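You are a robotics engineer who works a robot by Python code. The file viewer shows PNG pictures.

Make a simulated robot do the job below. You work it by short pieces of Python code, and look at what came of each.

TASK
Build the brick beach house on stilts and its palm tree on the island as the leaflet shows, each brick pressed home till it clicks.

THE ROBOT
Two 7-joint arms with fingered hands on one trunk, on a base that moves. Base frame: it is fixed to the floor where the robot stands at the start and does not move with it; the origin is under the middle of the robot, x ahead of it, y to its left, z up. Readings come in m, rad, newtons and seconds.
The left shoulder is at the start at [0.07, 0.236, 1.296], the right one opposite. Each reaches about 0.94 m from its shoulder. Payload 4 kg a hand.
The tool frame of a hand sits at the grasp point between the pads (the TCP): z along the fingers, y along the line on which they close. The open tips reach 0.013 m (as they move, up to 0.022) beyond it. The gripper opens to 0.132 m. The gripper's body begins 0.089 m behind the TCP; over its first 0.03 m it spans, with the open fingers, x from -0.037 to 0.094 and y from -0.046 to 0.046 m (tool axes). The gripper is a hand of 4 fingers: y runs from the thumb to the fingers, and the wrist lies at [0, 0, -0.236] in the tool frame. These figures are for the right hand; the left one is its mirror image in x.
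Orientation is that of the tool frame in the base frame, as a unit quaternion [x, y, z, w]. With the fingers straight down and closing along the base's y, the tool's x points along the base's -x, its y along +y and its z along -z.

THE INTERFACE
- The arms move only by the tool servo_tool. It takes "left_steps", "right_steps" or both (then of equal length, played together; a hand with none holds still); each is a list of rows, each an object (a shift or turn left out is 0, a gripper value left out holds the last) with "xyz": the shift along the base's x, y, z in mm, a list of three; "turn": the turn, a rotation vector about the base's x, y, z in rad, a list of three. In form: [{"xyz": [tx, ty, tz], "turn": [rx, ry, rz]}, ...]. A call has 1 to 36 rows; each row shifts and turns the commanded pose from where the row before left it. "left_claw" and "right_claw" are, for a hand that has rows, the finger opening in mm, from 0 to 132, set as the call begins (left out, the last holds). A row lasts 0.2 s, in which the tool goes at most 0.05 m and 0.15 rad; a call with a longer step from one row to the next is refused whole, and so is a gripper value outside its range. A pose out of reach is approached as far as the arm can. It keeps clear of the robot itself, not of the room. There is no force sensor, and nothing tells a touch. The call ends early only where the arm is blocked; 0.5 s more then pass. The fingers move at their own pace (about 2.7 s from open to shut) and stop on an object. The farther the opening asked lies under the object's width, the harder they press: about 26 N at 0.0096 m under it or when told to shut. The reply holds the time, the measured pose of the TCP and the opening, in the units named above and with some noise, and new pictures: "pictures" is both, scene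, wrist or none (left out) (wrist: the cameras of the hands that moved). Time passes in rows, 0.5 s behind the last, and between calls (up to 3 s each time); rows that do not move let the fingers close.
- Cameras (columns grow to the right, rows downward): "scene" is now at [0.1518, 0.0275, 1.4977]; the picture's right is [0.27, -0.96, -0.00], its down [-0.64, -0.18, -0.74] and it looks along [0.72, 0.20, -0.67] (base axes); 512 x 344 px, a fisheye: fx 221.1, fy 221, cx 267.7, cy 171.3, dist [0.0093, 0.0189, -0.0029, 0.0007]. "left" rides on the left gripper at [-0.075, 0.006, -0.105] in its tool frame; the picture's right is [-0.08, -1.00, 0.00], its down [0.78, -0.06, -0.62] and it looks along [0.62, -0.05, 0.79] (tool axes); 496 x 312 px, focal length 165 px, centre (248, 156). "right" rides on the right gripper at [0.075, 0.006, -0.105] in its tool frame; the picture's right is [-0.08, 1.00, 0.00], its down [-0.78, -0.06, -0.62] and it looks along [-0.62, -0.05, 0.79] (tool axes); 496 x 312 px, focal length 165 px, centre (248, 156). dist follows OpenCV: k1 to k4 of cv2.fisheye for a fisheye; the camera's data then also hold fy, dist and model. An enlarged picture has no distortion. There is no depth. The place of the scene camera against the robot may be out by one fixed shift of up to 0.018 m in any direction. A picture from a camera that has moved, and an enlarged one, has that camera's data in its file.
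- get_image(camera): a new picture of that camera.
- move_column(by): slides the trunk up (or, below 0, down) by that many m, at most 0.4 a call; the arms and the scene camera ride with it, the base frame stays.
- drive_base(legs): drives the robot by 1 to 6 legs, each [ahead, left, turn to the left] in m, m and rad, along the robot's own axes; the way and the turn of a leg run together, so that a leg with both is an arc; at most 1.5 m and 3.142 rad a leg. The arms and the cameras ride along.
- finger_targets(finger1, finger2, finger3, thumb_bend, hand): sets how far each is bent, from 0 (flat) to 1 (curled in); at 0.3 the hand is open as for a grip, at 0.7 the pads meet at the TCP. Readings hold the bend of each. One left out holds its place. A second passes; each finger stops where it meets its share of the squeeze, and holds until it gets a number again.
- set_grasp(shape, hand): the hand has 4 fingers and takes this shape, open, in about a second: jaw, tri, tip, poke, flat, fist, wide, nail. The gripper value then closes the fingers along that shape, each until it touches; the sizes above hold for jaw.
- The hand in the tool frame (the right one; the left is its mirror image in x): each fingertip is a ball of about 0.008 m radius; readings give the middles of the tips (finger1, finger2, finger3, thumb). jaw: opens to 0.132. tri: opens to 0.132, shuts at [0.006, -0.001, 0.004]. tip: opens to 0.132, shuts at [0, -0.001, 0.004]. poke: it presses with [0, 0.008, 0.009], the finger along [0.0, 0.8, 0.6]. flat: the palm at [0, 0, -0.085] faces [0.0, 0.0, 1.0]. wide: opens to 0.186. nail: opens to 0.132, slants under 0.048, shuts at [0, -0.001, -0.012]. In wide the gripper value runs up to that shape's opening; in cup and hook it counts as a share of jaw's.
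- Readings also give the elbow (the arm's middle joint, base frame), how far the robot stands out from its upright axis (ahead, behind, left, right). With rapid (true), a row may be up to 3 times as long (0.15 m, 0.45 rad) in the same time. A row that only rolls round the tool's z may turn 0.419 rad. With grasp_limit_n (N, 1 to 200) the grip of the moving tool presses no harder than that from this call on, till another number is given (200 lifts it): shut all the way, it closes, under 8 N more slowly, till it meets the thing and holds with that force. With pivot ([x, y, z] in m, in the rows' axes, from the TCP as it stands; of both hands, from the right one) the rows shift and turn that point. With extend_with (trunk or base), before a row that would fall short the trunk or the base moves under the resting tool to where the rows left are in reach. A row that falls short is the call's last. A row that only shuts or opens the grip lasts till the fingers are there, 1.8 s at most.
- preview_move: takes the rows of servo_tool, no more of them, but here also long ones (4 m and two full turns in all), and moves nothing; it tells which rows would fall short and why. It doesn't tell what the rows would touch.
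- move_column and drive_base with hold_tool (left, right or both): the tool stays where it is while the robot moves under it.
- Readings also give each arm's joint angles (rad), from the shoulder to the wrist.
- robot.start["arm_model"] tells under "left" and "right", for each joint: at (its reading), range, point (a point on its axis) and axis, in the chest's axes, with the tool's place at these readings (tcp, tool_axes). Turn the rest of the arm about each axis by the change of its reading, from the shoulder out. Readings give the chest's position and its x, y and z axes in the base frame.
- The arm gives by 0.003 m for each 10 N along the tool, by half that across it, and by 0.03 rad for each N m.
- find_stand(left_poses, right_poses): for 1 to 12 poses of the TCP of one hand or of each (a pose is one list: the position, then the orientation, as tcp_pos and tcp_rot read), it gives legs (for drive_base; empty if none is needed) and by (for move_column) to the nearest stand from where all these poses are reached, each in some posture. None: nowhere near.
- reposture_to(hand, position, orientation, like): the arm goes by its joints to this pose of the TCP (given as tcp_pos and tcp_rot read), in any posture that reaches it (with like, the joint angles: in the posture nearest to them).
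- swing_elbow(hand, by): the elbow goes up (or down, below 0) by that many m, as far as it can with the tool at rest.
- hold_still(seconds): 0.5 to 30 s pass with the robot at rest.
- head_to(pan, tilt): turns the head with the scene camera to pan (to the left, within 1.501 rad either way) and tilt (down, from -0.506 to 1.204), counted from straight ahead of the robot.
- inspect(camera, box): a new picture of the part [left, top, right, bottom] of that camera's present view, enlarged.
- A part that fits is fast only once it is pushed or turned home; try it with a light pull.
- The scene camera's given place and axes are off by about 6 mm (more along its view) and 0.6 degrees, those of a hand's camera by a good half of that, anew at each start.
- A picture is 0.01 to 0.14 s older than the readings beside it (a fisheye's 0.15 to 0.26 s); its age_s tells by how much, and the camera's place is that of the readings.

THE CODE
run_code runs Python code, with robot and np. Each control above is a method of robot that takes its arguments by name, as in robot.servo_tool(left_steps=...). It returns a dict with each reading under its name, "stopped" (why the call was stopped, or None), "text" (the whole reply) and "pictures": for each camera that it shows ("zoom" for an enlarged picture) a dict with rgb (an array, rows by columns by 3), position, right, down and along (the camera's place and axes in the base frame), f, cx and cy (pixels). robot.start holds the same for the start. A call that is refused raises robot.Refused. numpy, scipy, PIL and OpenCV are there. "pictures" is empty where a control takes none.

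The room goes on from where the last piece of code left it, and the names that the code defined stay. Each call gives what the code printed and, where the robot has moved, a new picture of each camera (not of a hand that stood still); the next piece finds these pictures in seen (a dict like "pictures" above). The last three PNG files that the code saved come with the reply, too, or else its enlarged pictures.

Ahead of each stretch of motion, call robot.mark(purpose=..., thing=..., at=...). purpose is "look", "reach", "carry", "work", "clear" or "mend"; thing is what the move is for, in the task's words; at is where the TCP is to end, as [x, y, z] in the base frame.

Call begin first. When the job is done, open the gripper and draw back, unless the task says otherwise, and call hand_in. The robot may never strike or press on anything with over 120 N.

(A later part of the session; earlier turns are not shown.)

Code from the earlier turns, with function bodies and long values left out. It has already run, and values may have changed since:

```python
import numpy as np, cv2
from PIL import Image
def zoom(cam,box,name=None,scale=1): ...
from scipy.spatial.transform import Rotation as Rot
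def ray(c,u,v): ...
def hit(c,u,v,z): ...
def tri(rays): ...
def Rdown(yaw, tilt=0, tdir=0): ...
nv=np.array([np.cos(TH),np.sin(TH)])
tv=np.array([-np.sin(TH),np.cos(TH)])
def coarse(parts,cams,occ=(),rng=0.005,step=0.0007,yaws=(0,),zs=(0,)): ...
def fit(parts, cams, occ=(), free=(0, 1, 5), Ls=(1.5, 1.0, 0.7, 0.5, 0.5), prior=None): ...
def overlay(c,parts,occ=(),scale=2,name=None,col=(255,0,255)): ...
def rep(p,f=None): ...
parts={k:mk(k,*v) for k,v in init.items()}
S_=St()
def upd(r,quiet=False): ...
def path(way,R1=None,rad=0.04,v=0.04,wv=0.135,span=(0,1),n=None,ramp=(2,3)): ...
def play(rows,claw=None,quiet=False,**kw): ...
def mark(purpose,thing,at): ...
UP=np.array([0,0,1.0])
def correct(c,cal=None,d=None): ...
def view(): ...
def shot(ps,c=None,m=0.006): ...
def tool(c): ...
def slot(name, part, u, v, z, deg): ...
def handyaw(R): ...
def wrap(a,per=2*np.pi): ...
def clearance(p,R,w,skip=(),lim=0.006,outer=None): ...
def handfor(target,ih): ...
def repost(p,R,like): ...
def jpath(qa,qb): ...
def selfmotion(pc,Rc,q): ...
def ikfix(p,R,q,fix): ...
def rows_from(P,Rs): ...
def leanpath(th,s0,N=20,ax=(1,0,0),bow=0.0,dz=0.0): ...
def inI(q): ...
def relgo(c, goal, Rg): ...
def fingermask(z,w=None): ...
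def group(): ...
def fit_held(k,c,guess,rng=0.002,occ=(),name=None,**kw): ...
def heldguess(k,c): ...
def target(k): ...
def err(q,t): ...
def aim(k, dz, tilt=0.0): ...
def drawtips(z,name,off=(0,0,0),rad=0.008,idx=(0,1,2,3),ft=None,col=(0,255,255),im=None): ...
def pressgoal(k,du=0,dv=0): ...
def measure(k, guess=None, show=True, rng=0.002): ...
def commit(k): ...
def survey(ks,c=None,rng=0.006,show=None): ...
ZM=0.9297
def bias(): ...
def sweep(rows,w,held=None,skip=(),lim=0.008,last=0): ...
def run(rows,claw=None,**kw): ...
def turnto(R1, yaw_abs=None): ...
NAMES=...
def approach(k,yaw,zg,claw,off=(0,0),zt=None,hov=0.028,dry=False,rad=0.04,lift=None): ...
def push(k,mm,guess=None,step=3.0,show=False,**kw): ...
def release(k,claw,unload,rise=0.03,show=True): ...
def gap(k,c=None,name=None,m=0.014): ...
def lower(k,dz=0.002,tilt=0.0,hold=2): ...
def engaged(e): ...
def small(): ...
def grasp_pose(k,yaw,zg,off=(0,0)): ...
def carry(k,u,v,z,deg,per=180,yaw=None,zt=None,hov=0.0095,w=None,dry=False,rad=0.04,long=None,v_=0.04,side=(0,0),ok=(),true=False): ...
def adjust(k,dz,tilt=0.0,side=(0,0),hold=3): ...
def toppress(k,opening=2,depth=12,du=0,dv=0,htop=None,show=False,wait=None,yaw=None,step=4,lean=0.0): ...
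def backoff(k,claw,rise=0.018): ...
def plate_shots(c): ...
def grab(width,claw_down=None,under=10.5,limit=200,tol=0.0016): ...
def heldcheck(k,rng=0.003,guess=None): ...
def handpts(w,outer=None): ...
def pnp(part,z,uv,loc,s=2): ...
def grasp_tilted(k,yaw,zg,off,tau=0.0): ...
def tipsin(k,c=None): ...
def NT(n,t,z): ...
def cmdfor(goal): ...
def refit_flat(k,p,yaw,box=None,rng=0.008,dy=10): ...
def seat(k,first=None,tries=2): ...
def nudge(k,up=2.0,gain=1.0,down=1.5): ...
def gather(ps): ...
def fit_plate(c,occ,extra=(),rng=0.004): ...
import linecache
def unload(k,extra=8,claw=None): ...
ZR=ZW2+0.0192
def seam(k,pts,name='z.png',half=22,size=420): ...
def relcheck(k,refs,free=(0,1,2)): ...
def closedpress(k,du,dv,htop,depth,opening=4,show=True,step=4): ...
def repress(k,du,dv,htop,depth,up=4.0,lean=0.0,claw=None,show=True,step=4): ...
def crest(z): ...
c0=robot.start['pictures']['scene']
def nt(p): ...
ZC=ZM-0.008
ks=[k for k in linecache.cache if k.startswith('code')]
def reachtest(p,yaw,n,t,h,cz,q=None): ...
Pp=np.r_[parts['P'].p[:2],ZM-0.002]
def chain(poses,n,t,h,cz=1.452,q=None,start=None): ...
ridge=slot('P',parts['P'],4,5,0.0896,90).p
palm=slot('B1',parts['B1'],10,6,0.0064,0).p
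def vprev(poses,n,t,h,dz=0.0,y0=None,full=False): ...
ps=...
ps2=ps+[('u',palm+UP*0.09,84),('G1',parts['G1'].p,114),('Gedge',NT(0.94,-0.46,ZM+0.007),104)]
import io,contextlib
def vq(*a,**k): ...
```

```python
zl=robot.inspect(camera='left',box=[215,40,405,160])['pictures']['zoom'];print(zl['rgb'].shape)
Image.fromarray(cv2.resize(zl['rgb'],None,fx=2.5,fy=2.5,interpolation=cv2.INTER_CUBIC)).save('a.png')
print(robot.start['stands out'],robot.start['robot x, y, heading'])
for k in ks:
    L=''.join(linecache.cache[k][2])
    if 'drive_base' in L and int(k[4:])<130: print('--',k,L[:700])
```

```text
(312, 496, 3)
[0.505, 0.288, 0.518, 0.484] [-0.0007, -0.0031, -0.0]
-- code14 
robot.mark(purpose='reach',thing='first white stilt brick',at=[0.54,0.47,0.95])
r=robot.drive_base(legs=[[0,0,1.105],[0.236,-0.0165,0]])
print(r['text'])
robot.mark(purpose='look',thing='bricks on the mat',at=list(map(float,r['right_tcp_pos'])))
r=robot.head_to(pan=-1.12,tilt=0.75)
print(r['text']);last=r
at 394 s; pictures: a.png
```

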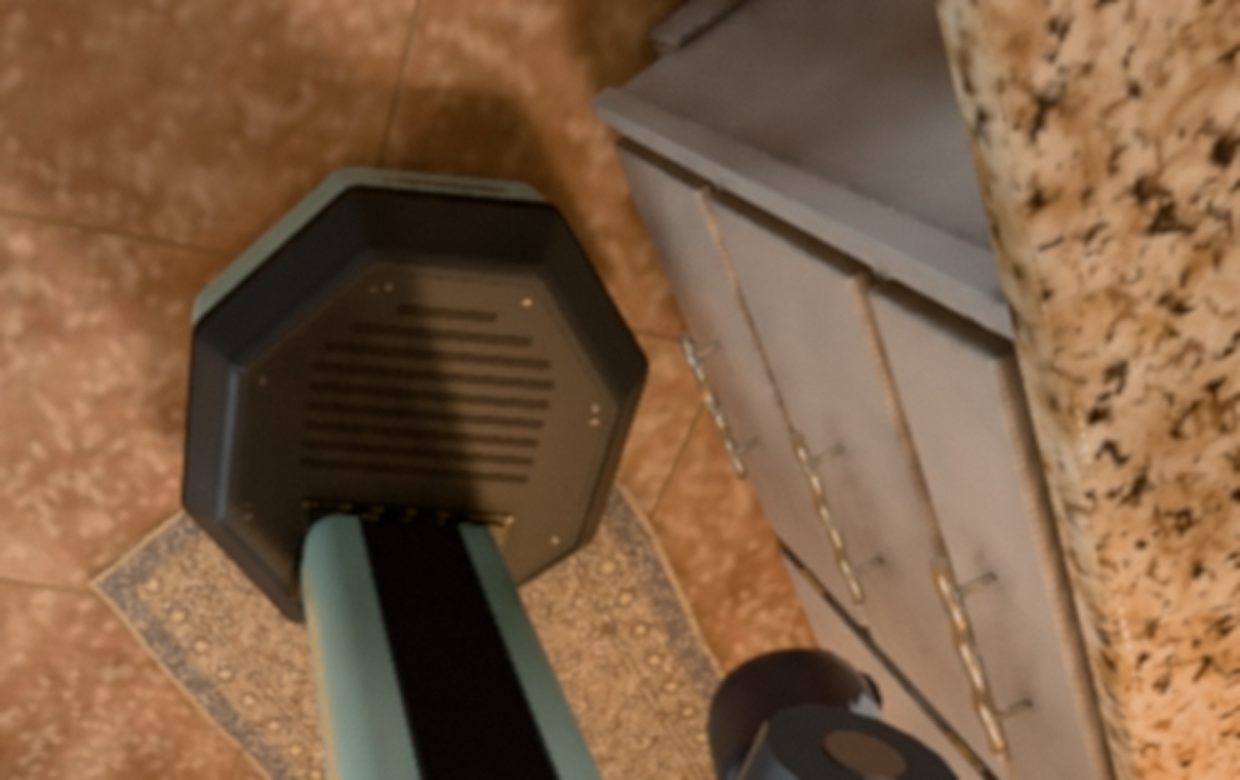

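```python
V=[(357,186),(553,205),(648,362),(587,542),(290,618),(183,502),(195,322)]
b0=np.array(S_.last['robot x, y, heading'][:2]);Rb=Rot.from_euler('z',-1.112)
for zz in (0.1,0.15,0.2,0.25,0.3):
    W=np.array([hit(zl,u/2.5,v/2.5,zz) for u,v in V]);l=Rb.apply(W-np.r_[b0,0])[:,:2]
    print(zz,'r',np.round(np.linalg.norm(l,axis=1),3),'az',np.round(np.degrees(np.arctan2(l[:,1],l[:,0]))),'max n',np.round((W[:,:2]@nv).max(),3))
for a,b in (((685,340),(622,755)),((742,472),(697,758)),((798,437),(606,714)),((860,600),(717,717)),((938,566),(588,664))):
    p,e_=tri([ray(zl,a[0]/2.5,a[1]/2.5),ray(c0,b[0]/2.5,b[1]/2.5)]);print('handle',nt(p),np.round(e_,3))
print('base n,t',nt(np.r_[b0,0]))
```

```text
0.1 r [0.271 0.281 0.304 0.327 0.327 0.305 0.284] az [  21.  -27.  -73. -119.  161.  118.   71.] max n 0.443
0.15 r [0.281 0.283 0.289 0.297 0.301 0.295 0.29 ] az [  22.  -23.  -69. -116.  158.  114.   69.] max n 0.437
0.2 r [0.292 0.285 0.275 0.268 0.277 0.287 0.295] az [  23.  -20.  -65. -114.  155.  110.   66.] max n 0.43
0.25 r [0.302 0.289 0.263 0.24  0.253 0.28  0.302] az [  23.  -16.  -60. -111.  151.  105.   64.] max n 0.423
0.3 r [0.312 0.293 0.253 0.212 0.231 0.275 0.308] az [  24.  -13.  -54. -107.  146.  100.   61.] max n 0.416
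handle [0.473 0.11  0.214] [0.003 0.003]
handle [ 0.467 -0.058  0.248] [0.001 0.001]
handle [0.475 0.117 0.512] [0.003 0.003]
handle [ 0.474 -0.082  0.517] [0.004 0.004]
handle [0.471 0.119 0.753] [0.002 0.002]
base n,t [0.163 0.172 0.   ]
at 394 s; pictures: none, as the robot has not moved
```

```python
ps3=[('a',NT(0.87,-0.29,ZM+0.145),-80)]+ps2
for h in (1.37,1.41,1.45):
    for t in (-0.25,-0.275):
        print(h,t,[vq(ps3,n,t,h,0,y0=-96) for n in (0.175,0.167,0.158)])
```

```text
1.37 -0.25 ['row 10, 11, 12 (row 10: joint 1 at its end (1 is at the should', 'OK', 'OK']
1.37 -0.275 ['OK', 'OK', 'row 11 (row 11: joint 3 at its end (1 is at the shoulder); sho']
1.41 -0.25 ['row 10, 11, 12 (row 10: joint 1 at its end (1 is at the should', 'OK', 'OK']
1.41 -0.275 ['row 6, 7, 8, 9, 10 (row 6: joint 4, 5 at its end (1 is at the ', 'OK', 'row 13 (row 13: joint 4 at its end (1 is at the shoulder); sho']
1.45 -0.25 ['OK', 'OK', 'OK']
1.45 -0.275 ['OK', 'row 7 (row 7: joint 5 at its end (1 is at the shoulder); short', 'OK']
at 394 s; pictures: scene
```

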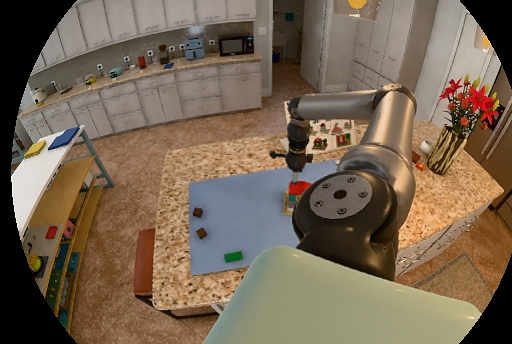

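```python
def leg(n,t,h):
    x,y,h0=S_.last['robot x, y, heading'];D=(n*nv+t*tv)[:2]-[x,y];th=h-h0
    v=Rot.from_euler('z',-h0-th/2).apply(np.r_[D,0])[:2]*(1 if abs(th)<1e-6 else (th/2)/np.sin(th/2));return [float(v[0]),float(v[1]),float(th)]
def resync(r):
    upd(r,quiet=True);S_.p=np.array(r['right_tcp_pos']);S_.R=Rot.from_quat(r['right_tcp_rot'])
mark('clear',NAMES['R'],S_.p+UP*0.025)
play([dict(xyz=[0,0,10]),dict(xyz=[0,0,10]),dict(xyz=[0,0,5])],quiet=True)
L=leg(0.166,-0.25,1.45);print(L)
mark('reach',NAMES['P'],Pp)
pre=(S_.p.copy(),S_.R,S_.last['robot x, y, heading'])
r=robot.drive_base(legs=[L]);print(r['stopped'],r['robot x, y, heading'],nt(np.r_[r['robot x, y, heading'][:2],0]),r['clock']);resync(r);print(nt(S_.p),np.degrees(handyaw(S_.R)),r['right_joint angles'])
```

```text
[-0.36547448692222734, -0.2145103744942417, 0.33799999999999986]
None [0.2241, -0.2055, 1.456] [ 0.17  -0.252  0.   ] 398.9
[ 0.889 -0.227  1.075] -76.76209429112339 [1.183, 1.85, -1.513, 1.686, -1.241, 0.047, 2.649]
at 399 s; pictures: scene, right, left
```

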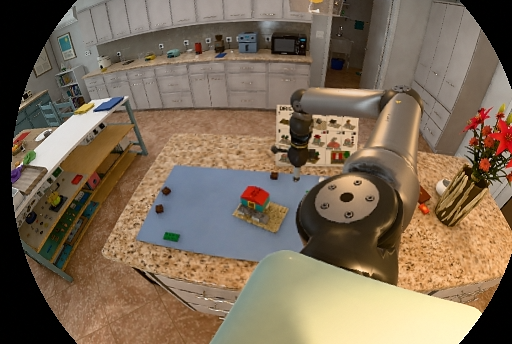

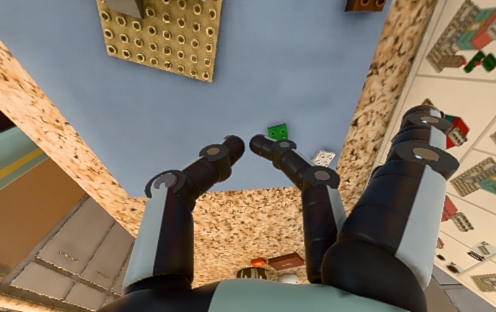

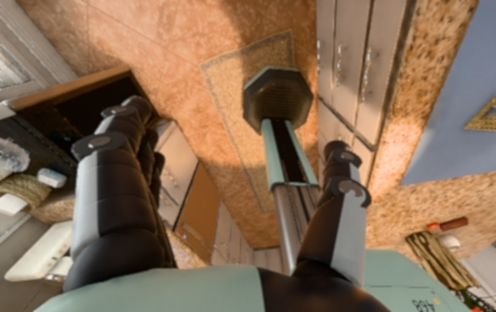

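```python
zs=robot.inspect(camera='scene',box=[228,176,292,240])['pictures']['zoom'];Image.fromarray(cv2.resize(zs['rgb'],None,fx=1.7,fy=1.7,interpolation=cv2.INTER_CUBIC)).save('a.png')
c=view();old=parts['I'].p.copy()
fp,zp=fit_plate(c,[],rng=0.008);print('plate',parts['I'].p*1e3,np.degrees(parts['I'].yaw),fp['inl'],fp['n'],(parts['I'].p-old)*1e3)
print(parts['P'].p,parts['G1'].p)
survey(['P','G1','B1'],c=c,rng=0.01,show='l1.png');
```

```text
plate [813.1139  95.8224 930.6582] -96.20298662317843 0.96 969 [-0.1788  1.8863  0.5611]
[ 1.0879 -0.131   0.9297] [ 0.9924 -0.09    0.9297]
P [1079.39 -130.03  929.74] ypr deg [-95.04   0.     0.  ] {'n': 82, 'inl': np.float64(0.96), 'rms': 0.106, 'sd': array([ 0.8 ,  0.64,  0.94, 12.09])}
G1 [986.09 -89.36 929.43] ypr deg [-66.39   0.     0.  ] {'n': 143, 'inl': np.float64(0.89), 'rms': 0.123, 'sd': array([0.33, 0.44, 0.83, 7.8 ])}
B1 [1027.08  109.07  929.63] ypr deg [6.99 0.   0.  ] {'n': 103, 'inl': np.float64(0.93), 'rms': 0.101, 'sd': array([0.52, 0.15, 0.89, 5.17])}
at 399 s; pictures: a.png, l1.png
```

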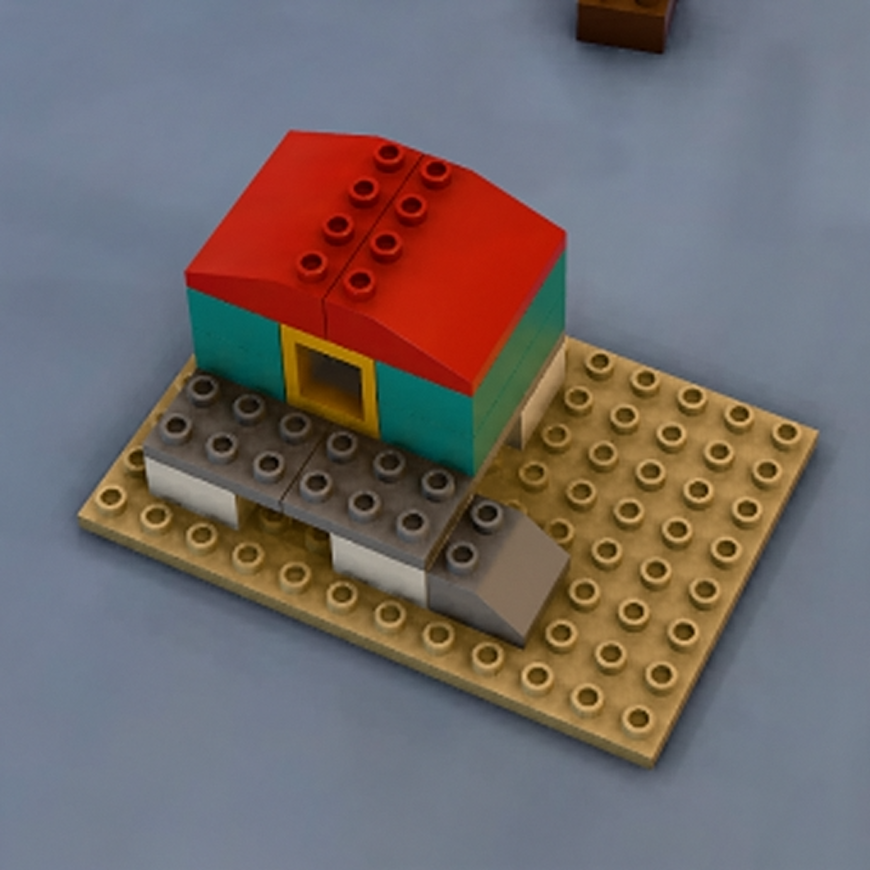

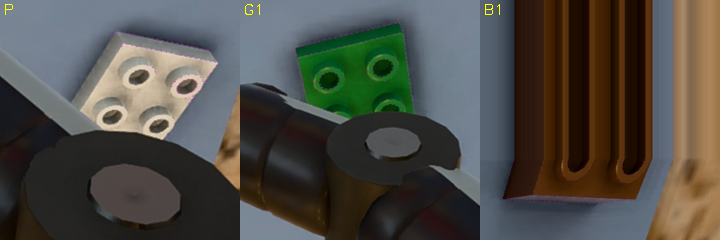

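```python
mark('reach',NAMES['P'],parts['P'].p)
r=robot.set_grasp(shape='nail',hand='right');upd(r);print(r['right_fingertips'],r['right_bend'])
S_.tau=0.0
g,Rg=grasp_pose('P',np.radians(85),0.002,(0,0))
rv=(Rg*S_.R.inv()).as_rotvec();print(np.degrees(rv),nt(g))
rows=path([np.r_[g[:2]*0.75+S_.p[:2]*0.25,ZM+0.10],g+UP*0.05,g+UP*0.032],Rg,span=(0.0,0.8),rad=0.05)
print(len(rows),robot.preview_move(right_steps=rows[:36])['text'].split('\n')[0])
# nearest approach of the fingers to the leaflet
p,R=S_.p.copy(),S_.R;mn=9
for r_ in rows:
    p=p+np.array(r_['xyz'])*1e-3;R=Rot.from_rotvec(r_['turn'])*R
    for k,s in handpts(0.06,0).items():
        W=R.apply(s[:,:3])+p;n_=W[:,:2]@nv;t_=W[:,:2]@tv;d=((1.107+(-0.14-t_)*0.092+0.62*(W[:,2]-ZC))-n_)*0.85-s[:,3];mn=min(mn,d.min())
    W=R.apply([0.09,0,-0.105])+p;mn=min(mn,((1.107+(-0.14-W[:2]@tv)*0.092+0.62*(W[2]-ZC))-W[:2]@nv)*0.85-0.025)
print('leaflet clearance',mn)
```

```text
t 399.8 tcp [ 914.8  -11.6 1074.4] -cmd [-2.3  2.2 -0.9] rot [-2.  1.  3.] w 0.1317 q [ 1.18  1.85 -1.51  1.69 -1.24  0.05  2.65] 
[[0.0233, 0.1032, -0.0129], [0.0, 0.0724, 0.006], [-0.0225, 0.1024, -0.0118], [0.0, -0.0707, 0.0056]] [0.01, 0.31, 0.01, 0.32]
[ -1.6095   0.3027 161.7146] [ 1.018 -0.377  0.932]
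25 every row is in reach
leaflet clearance 0.06837212092634187
at 400 s; pictures: scene, right
```

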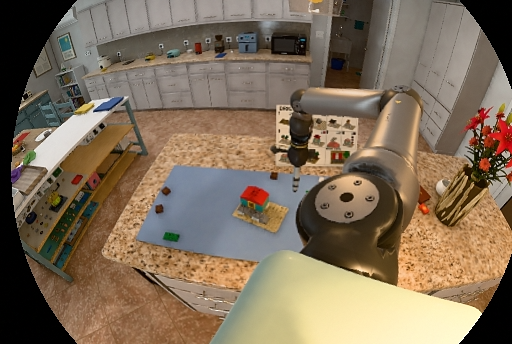

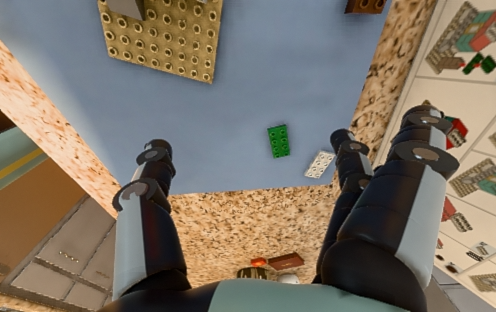

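```python
survey(['P','G1'],rng=0.004)
g,Rg=grasp_pose('P',np.radians(85),0.002,(0,0))
rows=path([np.r_[g[:2]*0.75+S_.p[:2]*0.25,ZM+0.10],g+UP*0.05,g+UP*0.028],Rg,span=(0.0,0.8),rad=0.05)
mark('reach',NAMES['P'],g)
r=run(rows,claw=43);print(r['right_fingertips'],r['right_bend'])
S_.c=survey(['P']);tipsin('P')
z=correct(zoom('right',[190,105,315,185]));drawtips(z,'l1.png',idx=(1,3));
```

```text
P [1079.92 -130.16  930.02] ypr deg [-95.03   0.     0.  ] {'n': 388, 'inl': np.float64(0.95), 'rms': 0.111, 'sd': array([0.34, 0.36, 0.45, 2.62])}
G1 [987.25 -90.02 929.43] ypr deg [-66.04   0.     0.  ] {'n': 404, 'inl': np.float64(0.95), 'rms': 0.143, 'sd': array([0.18, 0.3 , 0.49, 2.5 ])}
t 405.3 tcp [1077.  -128.1  958.4] -cmd [-1.9  2.  -1.6] rot [ 1. -1.  1.] w 0.0421 q [ 0.52  1.54 -1.54  0.79 -0.7   0.62 -0.48] 
[[0.0228, 0.1006, -0.011], [-0.0002, 0.0293, -0.0109], [-0.0225, 0.1024, -0.0118], [-0.0002, -0.0304, -0.0129]] [0.02, 0.61, 0.01, 0.42]
P [1081.41 -130.66  930.1 ] ypr deg [-95.05   0.     0.  ] {'n': 362, 'inl': np.float64(1.0), 'rms': 0.077, 'sd': array([0.05, 0.12, 0.23, 2.11])}
finger, thumb in the part frame [[-2.9, -33.8, 39.0], [-3.1, 25.9, 41.1]]
at 405 s; pictures: scene, right, l1.png
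```

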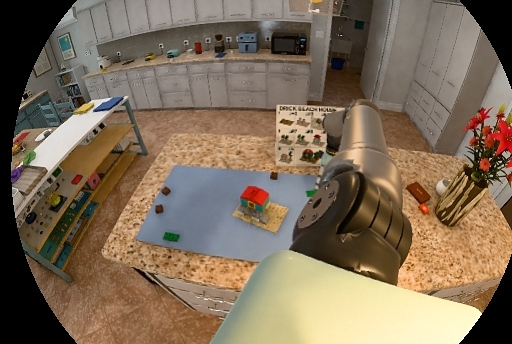

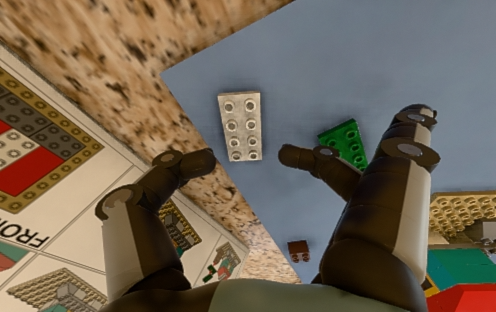

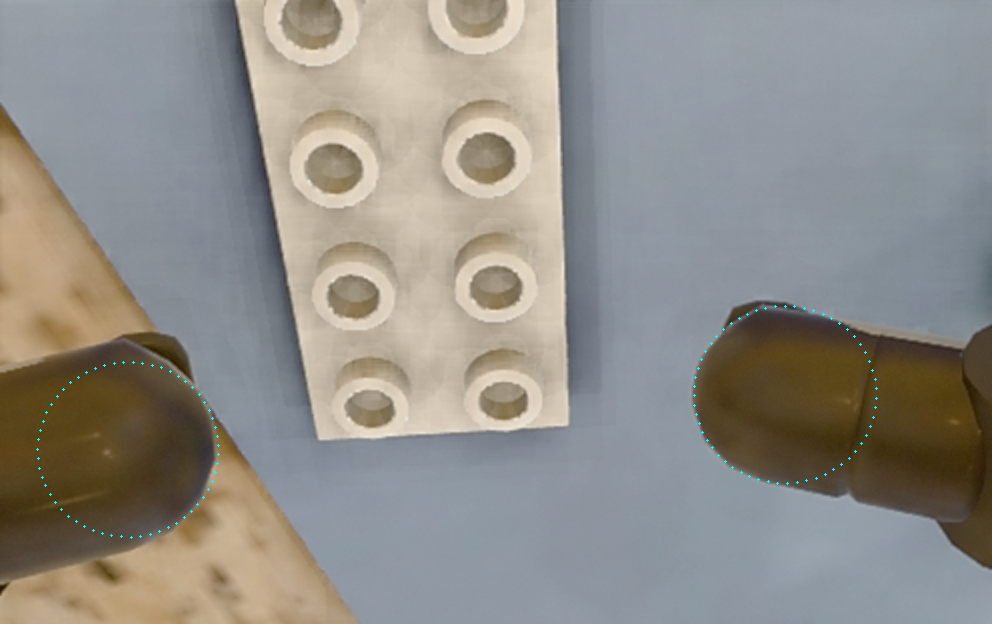

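```python
survey(['G1'],c=S_.c,rng=0.003)
G=parts['G1'];Pp_=parts['P']
print('G1 in P frame',np.round(Pp_.R.inv().apply(G.w(np.array([[x,y,0] for x in(-.032,.032) for y in(-.016,.016)]))-Pp_.p)*1e3,1))
for ox in (-0.01,0,0.006,0.012,0.018):
    g,Rg=grasp_pose('P',np.radians(85),-0.001,(ox,0))
    print(ox,[clearance(g,Rg,0.043,['P'],outer=o,lim=0.012) for o in (0,1)])
print(Pp_.R.inv().apply(Rg.apply([[0.0225,0.102,-0.012],[-0.0225,0.102,-0.012]]))*1e3)
```

```text
G1 [988.53 -89.92 929.75] ypr deg [-66.09   0.     0.  ] {'n': 156, 'inl': np.float64(0.84), 'rms': 0.122, 'sd': array([0.37, 0.43, 0.59, 7.35])}
G1 in P frame [[ -52.6 -125.6   -0.3]
 [ -68.1  -97.6   -0.3]
 [   3.3  -94.6   -0.3]
 [ -12.1  -66.6   -0.3]]
-0.01 [{'f2/G1': 10.1, 'f1/G1': 5.9, 'f3/G1': -6.8}, {'f2/G1': 10.1, 'f1/G1': 1.7, 'f3/G1': -10.5}]
0 [{'f3/G1': -6.8}, {'f1/G1': 11.4, 'f3/G1': -10.5}]
0.006 [{'f3/G1': -5.7}, {'f3/G1': -10.5}]
0.012 [{'f3/G1': -2.4}, {'f3/G1': -10.5}]
0.018 [{'f3/G1': -1.3}, {'f3/G1': -10.5}]
[[  22.5 -102.    12. ]
 [ -22.5 -102.    12. ]]
at 405 s; pictures: 1288_zoom.png
```

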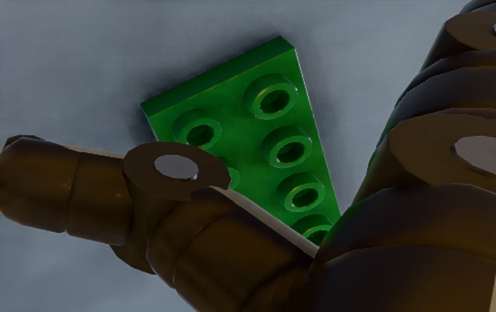

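```python
def tip_y(): ft=np.array(S_.last['right_fingertips']);return (ft[1,1]+ft[3,1])/2
def nailpose(k,yaw,z,ox):
    p=parts[k];y=np.radians(yaw);y=y+wrap(p.yaw-y,np.pi/2);Rg=Rdown(y)
    return np.r_[p.p[:2],ZM]+Rot.from_euler('z',p.yaw).apply([ox,0,z])+Rg.apply([0,0.0008,0]),Rg
g,Rg=nailpose('P',85,0.003,0.030);print(clearance(g,Rg,0.043,['P'],outer=0,lim=0.012))
gc,Rc=relgo(S_.c,g,Rg);gc[2]+=parts['P'].p[2]-ZM;mark('reach',NAMES['P'],nailpose('P',85,0.0,0)[0])
r=run(path([gc+UP*0.017,gc],Rc,v=0.012,span=(0,0.5),rad=0.012,ramp=(1,3)));print(r['right_fingertips'],r['right_bend'])
S_.c=survey(['P'],rng=0.003);tipsin('P');print(np.round(parts['P'].R.inv().apply(tool(S_.c)[0]-parts['P'].p)*1e3,1))
z=correct(zoom('right',[190,105,315,185]));drawtips(z,'l1.png',idx=(1,3));
```

```text
{'f3/G1': 5.2}
t 406.7 tcp [1078.6 -163.9  936.8] -cmd [-1.1 -0.8  1.9] rot [ 3. -4.  3.] w 0.0421 q [ 0.39  1.53 -1.62  0.79 -0.44  0.69 -0.32] 
[[0.0228, 0.1006, -0.011], [-0.0002, 0.0293, -0.0109], [-0.0225, 0.1024, -0.0118], [-0.0002, -0.0304, -0.0129]] [0.02, 0.61, 0.01, 0.42]
P [1082.15 -131.42  930.74] ypr deg [-94.99   0.     0.  ] {'n': 356, 'inl': np.float64(0.99), 'rms': 0.082, 'sd': array([0.05, 0.21, 0.21, 2.23])}
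finger, thumb in the part frame [[31.4, -30.0, 16.3], [31.2, 29.7, 18.4]]
[31.5 -0.7  5.5]
at 407 s; pictures: scene, right, l1.png
```

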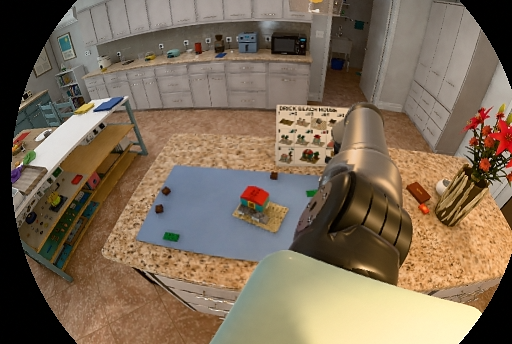

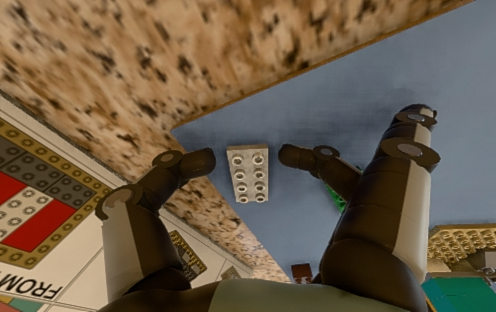

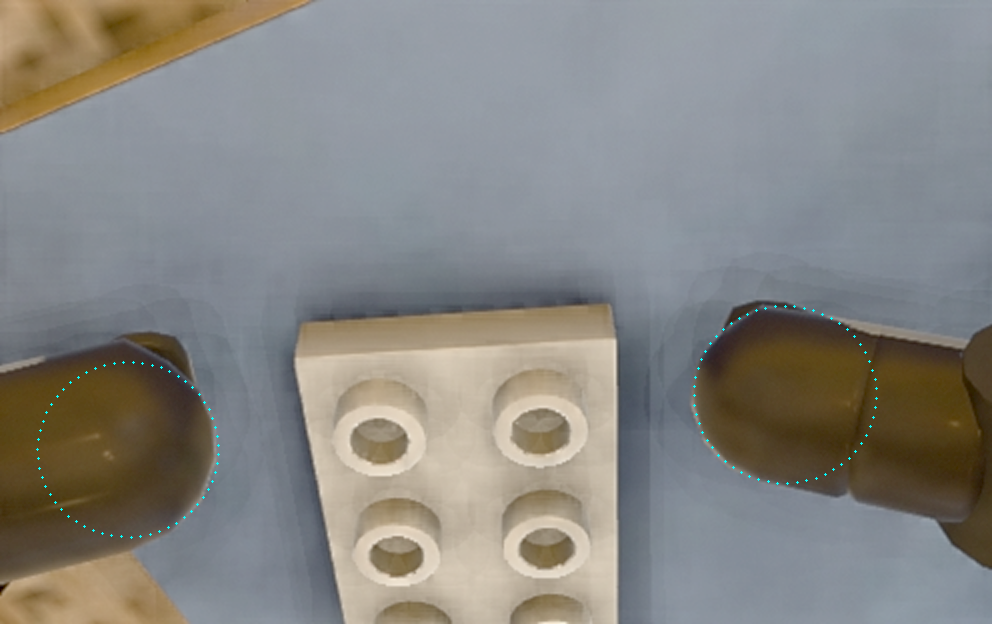

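```python
ex=parts['P'].R.apply([1,0,0]);p0=S_.p.copy()
r=run(path([p0-UP*0.004,p0-UP*0.004-ex*0.031,p0-UP*0.007-ex*0.0312],None,v=0.009,rad=0.003,ramp=(1,3)));print(r['right_fingertips'],r['right_bend'])
S_.c=survey(['P'],rng=0.003);tipsin('P');print(np.round(parts['P'].R.inv().apply(tool(S_.c)[0]-parts['P'].p)*1e3,1))
z=correct(zoom('right',[190,105,315,185]));drawtips(z,'l1.png',idx=(1,3));
```

```text
t 408.3 tcp [1080.  -130.7  931. ] -cmd [-2.4  1.3  3.1] rot [ 4. -0.  5.] w 0.0421 q [ 0.51  1.44 -1.62  0.65 -0.61  0.69 -0.44] 
[[0.0228, 0.1006, -0.011], [-0.0002, 0.0293, -0.0109], [-0.0231, 0.1036, -0.0124], [-0.0002, -0.0304, -0.0129]] [0.02, 0.61, 0.0, 0.42]
P [1081.38 -130.68  930.09] ypr deg [-95.11   0.     0.  ] {'n': 357, 'inl': np.float64(0.99), 'rms': 0.081, 'sd': array([0.05, 0.13, 0.19, 2.22])}
finger, thumb in the part frame [[-0.7, -30.4, 10.2], [-0.9, 29.3, 12.0]]
[-0.6 -1.1 -0.8]
at 408 s; pictures: scene, right, l1.png
```

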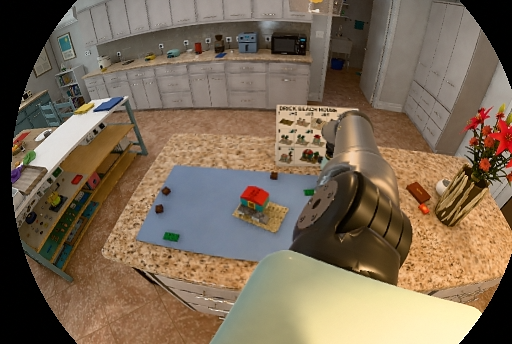

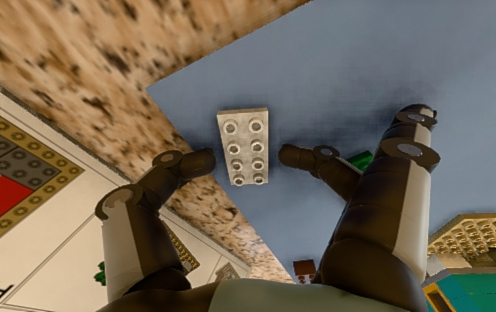

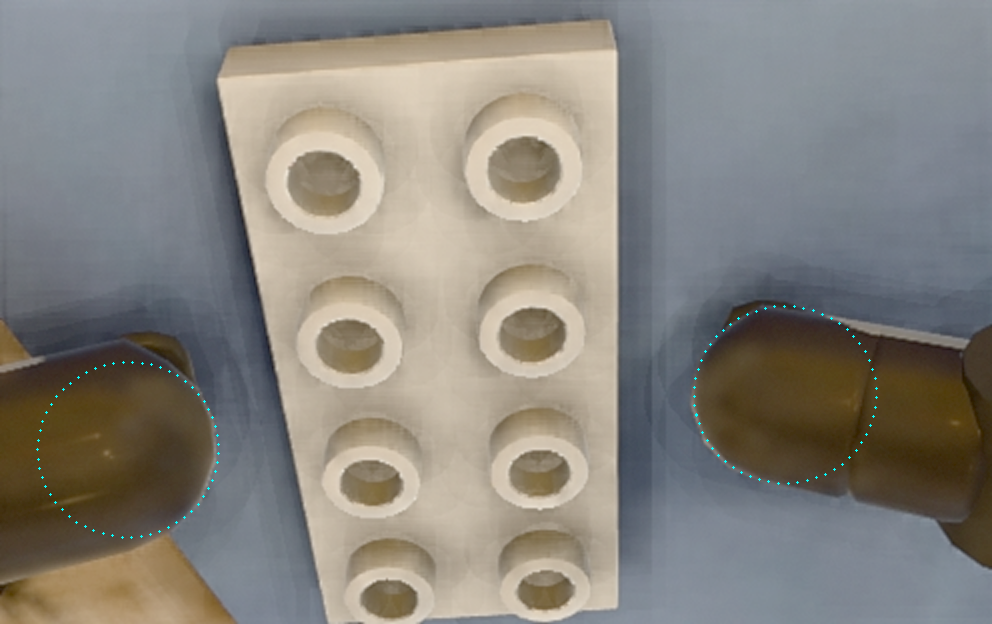

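```python
c=view();z=correct(zoom('right',[320,120,420,183],'l1.png',1.5))
zs=zoom('scene',[292,170,332,210],'l2.png',1.5)
G=parts['G1'];g0=G.copy();zz=fingermask(shot([G],c,0.03))
coarse([G],[zz],rng=0.02,step=0.0015,yaws=np.radians(np.arange(-40,41,3)));f=fit([G],[zz],free=(0,1,5));rep(G,f);overlay(zz,[G],name='l3.png',scale=1)
tp,tR=tool(c);print('f3 in G1',G.R.inv().apply(tp+tR.apply(S_.last['right_fingertips'][2])-G.p)*1e3)
```

```text
G1 [982.03 -82.92 929.75] ypr deg [-67.09   0.     0.  ]
f3 in G1 [12.8986 -8.6578 12.2982]
at 408 s; pictures: l1.png, l2.png, l3.png
```

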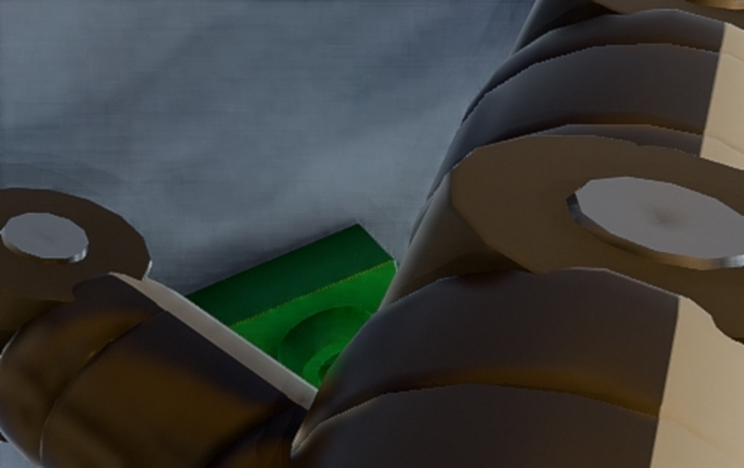

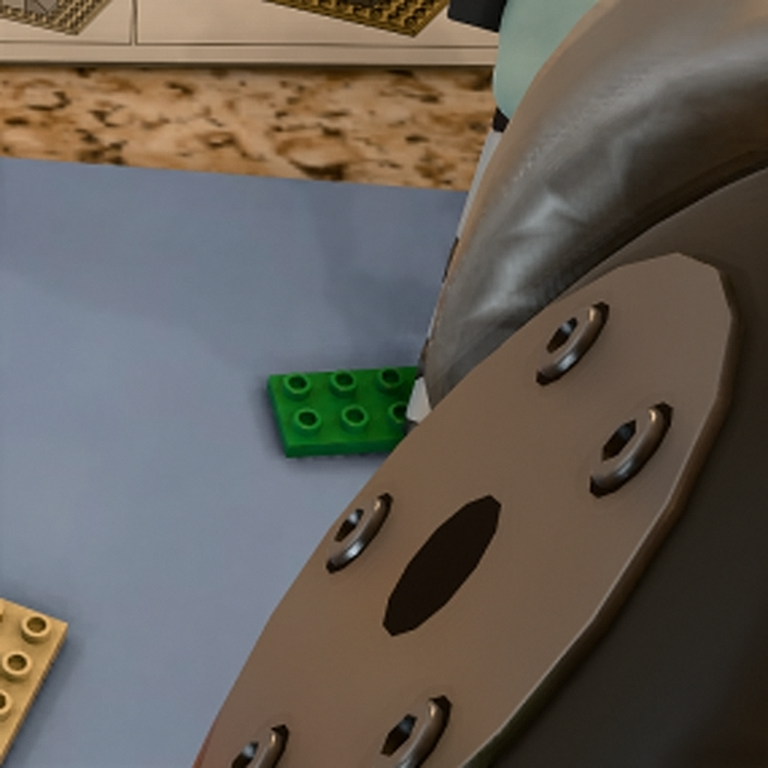

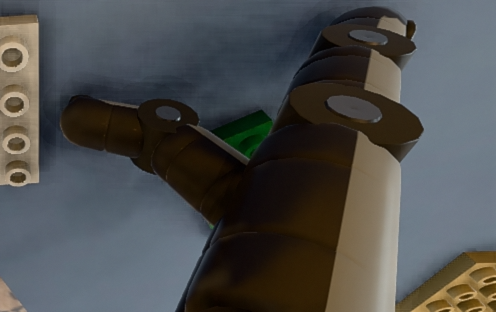

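```python
I=parts['I'];kc=I.w(np.array([[0.096,0.064,0.0064]]))[0];hb=hit(zs,66/1.5,623/1.5,ZM+0.0064);off=kc-hb;print('cam bias',off*1e3)
st=[hit(zs,u/1.5,v/1.5,ZM+0.0106)+off for u,v in((296,381),(344,379),(390,376),(308,417),(354,414),(399,411))];st=np.array(st)
ax=(st[2]+st[5]-st[0]-st[3]);yaw=np.arctan2(ax[1],ax[0]);cen=st.mean(0)+ax/np.linalg.norm(ax)*0.008
G.p=np.r_[cen[:2],ZM];G.R=Rot.from_euler('z',yaw);print(G.p*1e3,np.degrees(yaw))
print('f3 in G1',G.R.inv().apply(tp+tR.apply(S_.last['right_fingertips'][2])-G.p)*1e3)
```

```text
cam bias [-1.1108 11.7805  1.0453]
[987.6163 -77.5462 929.7   ] -65.90705368245784
f3 in G1 [ 15.3465 -16.215   12.3478]
at 408 s; pictures: none, as the robot has not moved
```

```python
r=play([dict(xyz=[0,0,-1.2]),dict(xyz=[0,0,0])]);print(r['right_fingertips'],r['right_bend'])
r=play([dict(xyz=[0,0,0])],claw=0,grasp_limit_n=5);print(r['right_fingertips'],r['right_bend'])
heldcheck('P',guess=parts['P']);tipsin('P')
z=correct(zoom('right',[190,105,315,185]));drawtips(z,'l1.png',idx=(1,3));
```

```text
t 409.2 tcp [1080.  -131.6  926.6] -cmd [-2.4  0.4 -0.1] rot [ 8.  8. -0.] w 0.0421 q [ 0.51  1.42 -1.62  0.62 -0.61  0.71 -0.44] 
[[0.0228, 0.1006, -0.011], [-0.0002, 0.0293, -0.0109], [-0.0226, 0.103, -0.0134], [-0.0002, -0.0304, -0.0129]] [0.02, 0.61, 0.0, 0.42]
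t 411.1 tcp [1079.6 -130.8  929.2] -cmd [-2.8  1.2  2.5] rot [ 2. 11.  3.] w 0.0247 q [ 0.52  1.42 -1.63  0.62 -0.63  0.72 -0.45] 
[[0.0228, 0.0943, -0.0053], [0.0001, 0.0187, -0.0106], [-0.0231, 0.1014, -0.0116], [0.0004, -0.0246, -0.013]] [0.1, 0.69, 0.02, 0.5]
held [ 0.7 -2.7 -1.3] [179.7  -0.    0.8] 0.99 0.079 z 0.9312
finger, thumb in the part frame [[-0.5, -21.3, 9.6], [-0.4, 22.1, 11.4]]
at 411 s; pictures: scene, right, g.png, l1.png
```

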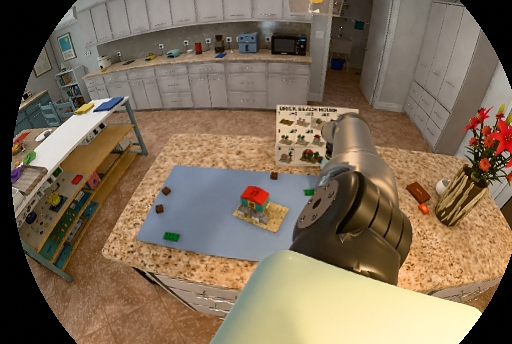

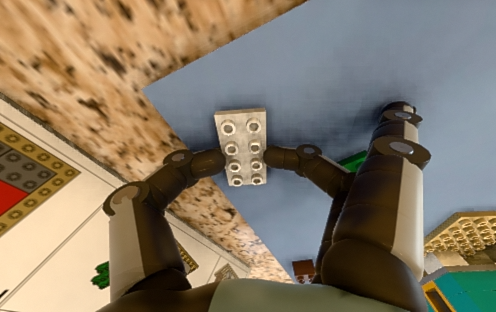

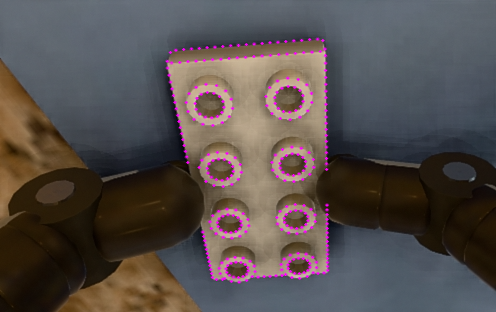

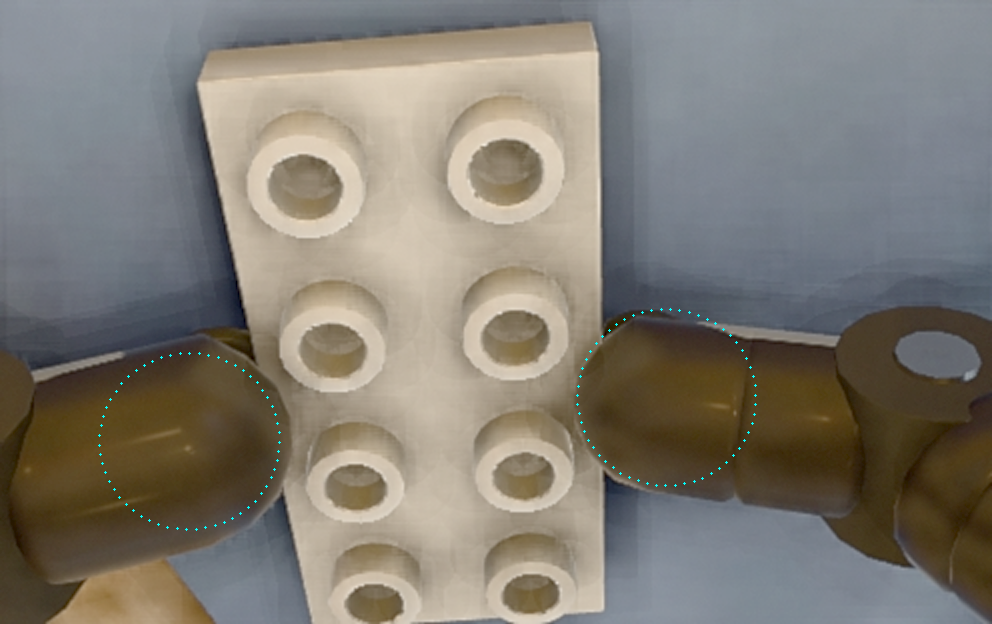

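```python
mark('carry',NAMES['P'],slot('P',parts['P'],4,5,0.0896,90).p)
r=play([dict(xyz=[0,0,6]),dict(xyz=[0,0,8]),dict(xyz=[0,0,4])]);print(r['right_fingertips'],r['right_bend'])
heldcheck('P',rng=0.003);tipsin('P')
z=correct(zoom('right',[190,105,315,185]));drawtips(z,'l1.png',idx=(1,3));
```

```text
t 412.2 tcp [1082.1 -129.7  945.1] -cmd [-0.3  2.3  0.4] rot [-0. -4.  1.] w 0.0242 q [ 0.55  1.48 -1.61  0.7  -0.67  0.66 -0.47] 
[[0.0229, 0.0921, -0.0035], [0.0001, 0.0187, -0.0106], [-0.0221, 0.0902, -0.0016], [-0.0009, -0.024, -0.0119]] [0.11, 0.69, 0.15, 0.5]
held [ 0.7 -2.7 -0.8] [179.7   0.1   0.2] 0.99 0.077 z 0.9459
finger, thumb in the part frame [[-0.5, -21.4, 9.8], [-1.7, 21.3, 11.0]]
at 412 s; pictures: scene, right, g.png, l1.png
```

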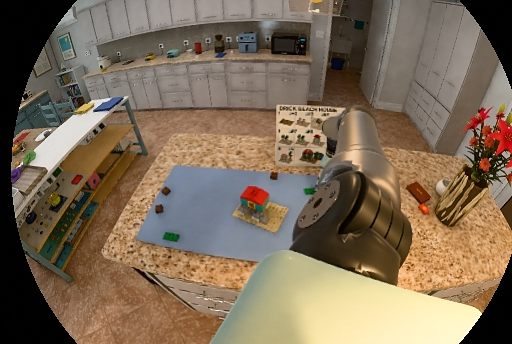

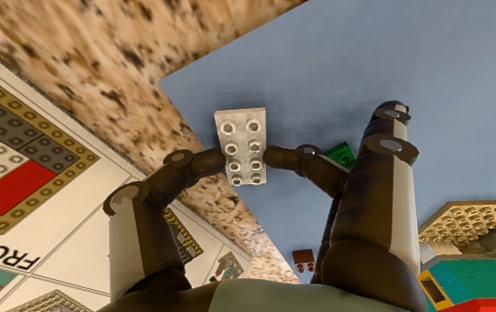

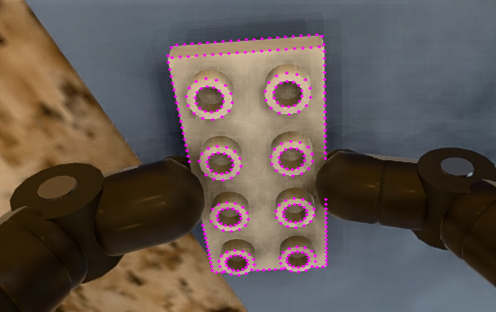

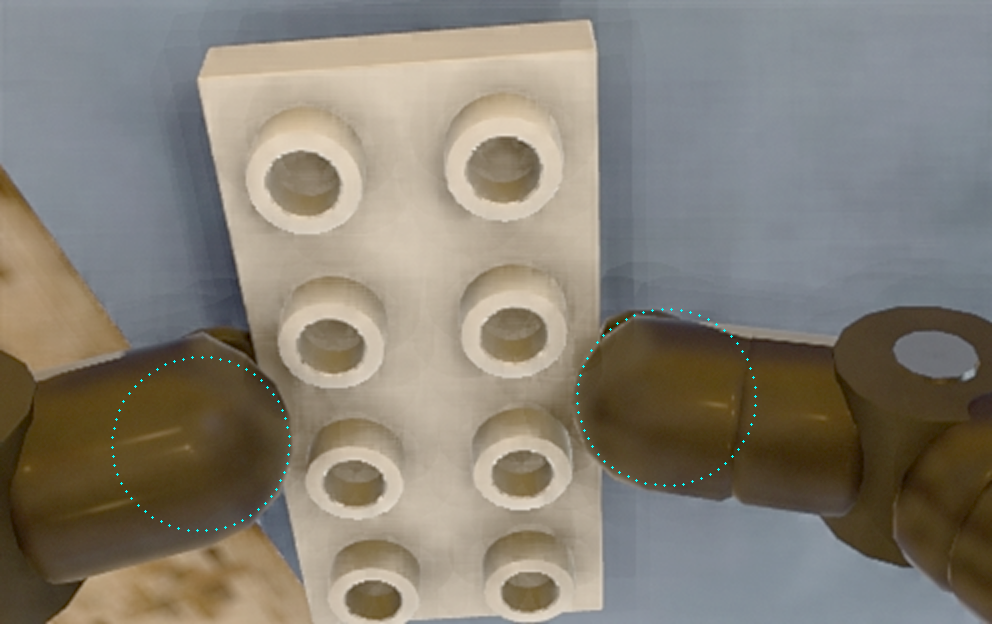

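```python
h0=(S_.ih[0].copy(),S_.ih[1])
r=robot.hold_still(seconds=3);upd(r);print(r['right_fingertips'],r['right_bend'])
heldcheck('P',rng=0.002);tipsin('P');print('creep mm',np.round((S_.ih[0]-h0[0])*1e3,2),'deg',np.round(np.degrees((S_.ih[1]*h0[1].inv()).as_rotvec()),2))
z=correct(zoom('right',[190,105,315,185]));drawtips(z,'l1.png',idx=(1,3));
```

```text
t 415.2 tcp [1082.2 -129.8  944.8] -cmd [-0.2  2.2  0.1] rot [-0. -4.  1.] w 0.0242 q [ 0.55  1.48 -1.61  0.7  -0.67  0.66 -0.47] 
[[0.0232, 0.0909, -0.0035], [0.0001, 0.0187, -0.0106], [-0.0228, 0.0903, -0.003], [-0.0009, -0.024, -0.0119]] [0.12, 0.69, 0.14, 0.5]
held [ 0.7 -2.7 -0.8] [179.7   0.1   0.2] 0.99 0.078 z 0.9455
finger, thumb in the part frame [[-0.5, -21.4, 9.9], [-1.7, 21.3, 11.0]]
creep mm [ 0.01 -0.02  0.03] deg [0.05 0.04 0.01]
at 415 s; pictures: scene, g.png, l1.png
```

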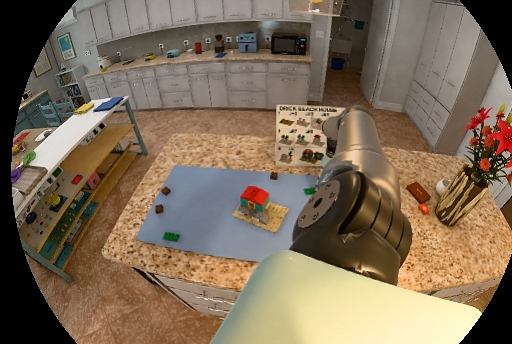

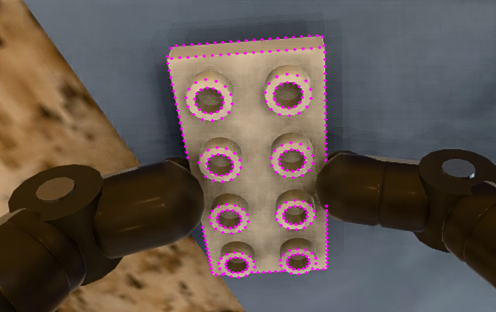

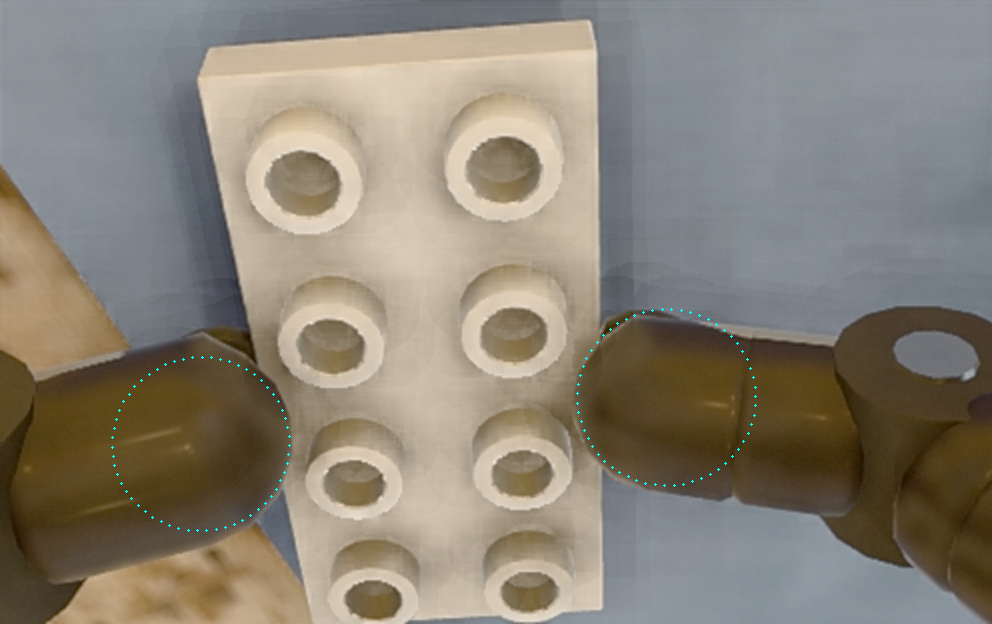

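```python
def carry2(k,u,v,z,deg,per,yaw,zt,hov=0.0095,lead=0.15,v_=0.026,wv=0.1,side=(0,0),dry=False,first=0.012,ok=(),true=True,span=(0.05,0.8)):
    yaw=np.radians(yaw);tp,tR=tool(S_.c);ih=S_.ih if true else (S_.ih[0],tR.inv()*Rot.from_euler('z',parts[k].yaw))
    deg=min([deg+per*j for j in range(int(360/per))],key=lambda d:abs(wrap(handyaw(handfor(slot(k,parts[k],u,v,z,d),ih)[1])-yaw)))
    S_.slot=(u,v,z,deg);hp,hR=handfor(target(k),ih);S_.b=bias();gc=hp-np.array([0.0005,0.0008,0.001])+parts['I'].R.apply([side[0],side[1],0])
    d=S_.p[:2]-gc[:2];L=np.linalg.norm(d);d/=L
    way=[S_.p+UP*first,np.r_[gc[:2]+d*min(lead,L*0.7),zt],np.r_[gc[:2],zt],gc+UP*hov]
    rows=path(way,hR,span=span,rad=0.035,v=v_,wv=wv,ramp=(3,5))+[dict(xyz=[0,0,0])]*2
    w=S_.last['right_grip_width'];sw=sweep(rows,w,k,last=6);print('yaw',round(np.degrees(wrap(handyaw(hR))),1),'rows',len(rows),'at seat',clearance(hp+UP*0.003,hR,w,[k]),'way',sw)
    if dry: print(robot.preview_move(right_steps=rows[:36])['text'].split('\n')[0]);return rows
    if any(v[0]<2 and n_ not in ok for n_,v in sw.items()): raise RuntimeError('tight')
    mark('carry',NAMES[k[0]],hp);run(rows)
    return measure(k)
ZP=ZR+0.0192
rows=carry2('P',4,5,ZP,90,180,-6,ZM+0.120,dry=True,hov=0.011)
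```

```text
yaw -5.9 rows 26 at seat {'f2/R1': 5.4, 'th/R2': 4.4} way {'f3/G1': (3.5, 0)}
every row is in reach
at 415 s; pictures: scene
```

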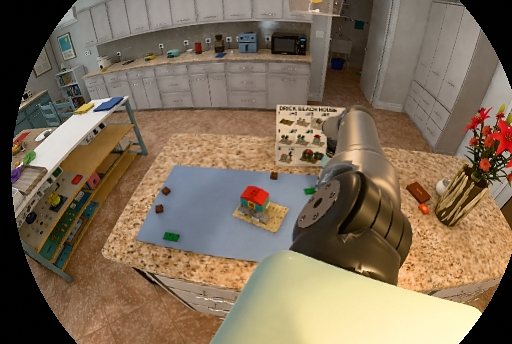

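```python
e=carry2('P',4,5,ZP,90,180,-6,ZM+0.120,hov=0.011);tipsin('P');
```

```text
yaw -5.9 rows 26 at seat {'f2/R1': 5.4, 'th/R2': 4.4} way {'f3/G1': (3.5, 0)}
t 420.4 tcp [ 831.1  129.4 1028.6] -cmd [-1.7  1.6 -0.9] rot [-6.  1.  3.] w 0.0237 q [ 0.99  1.48 -1.28  1.62 -1.28 -0.07  1.69] 
P off u,v,z [-2.76 -3.55  9.14] deg [-0.23 -0.16  0.13] | fit 0.92 0.093 | plate [813.6  92.7 930. ] [-96.16  -0.07  -0.06] 0.83 | hand [ 0.9 -2.7 -0.8]
finger, thumb in the part frame [[-0.6, -21.3, 9.9], [-1.9, 21.4, 11.0]]
at 420 s; pictures: scene, right, m.png
```

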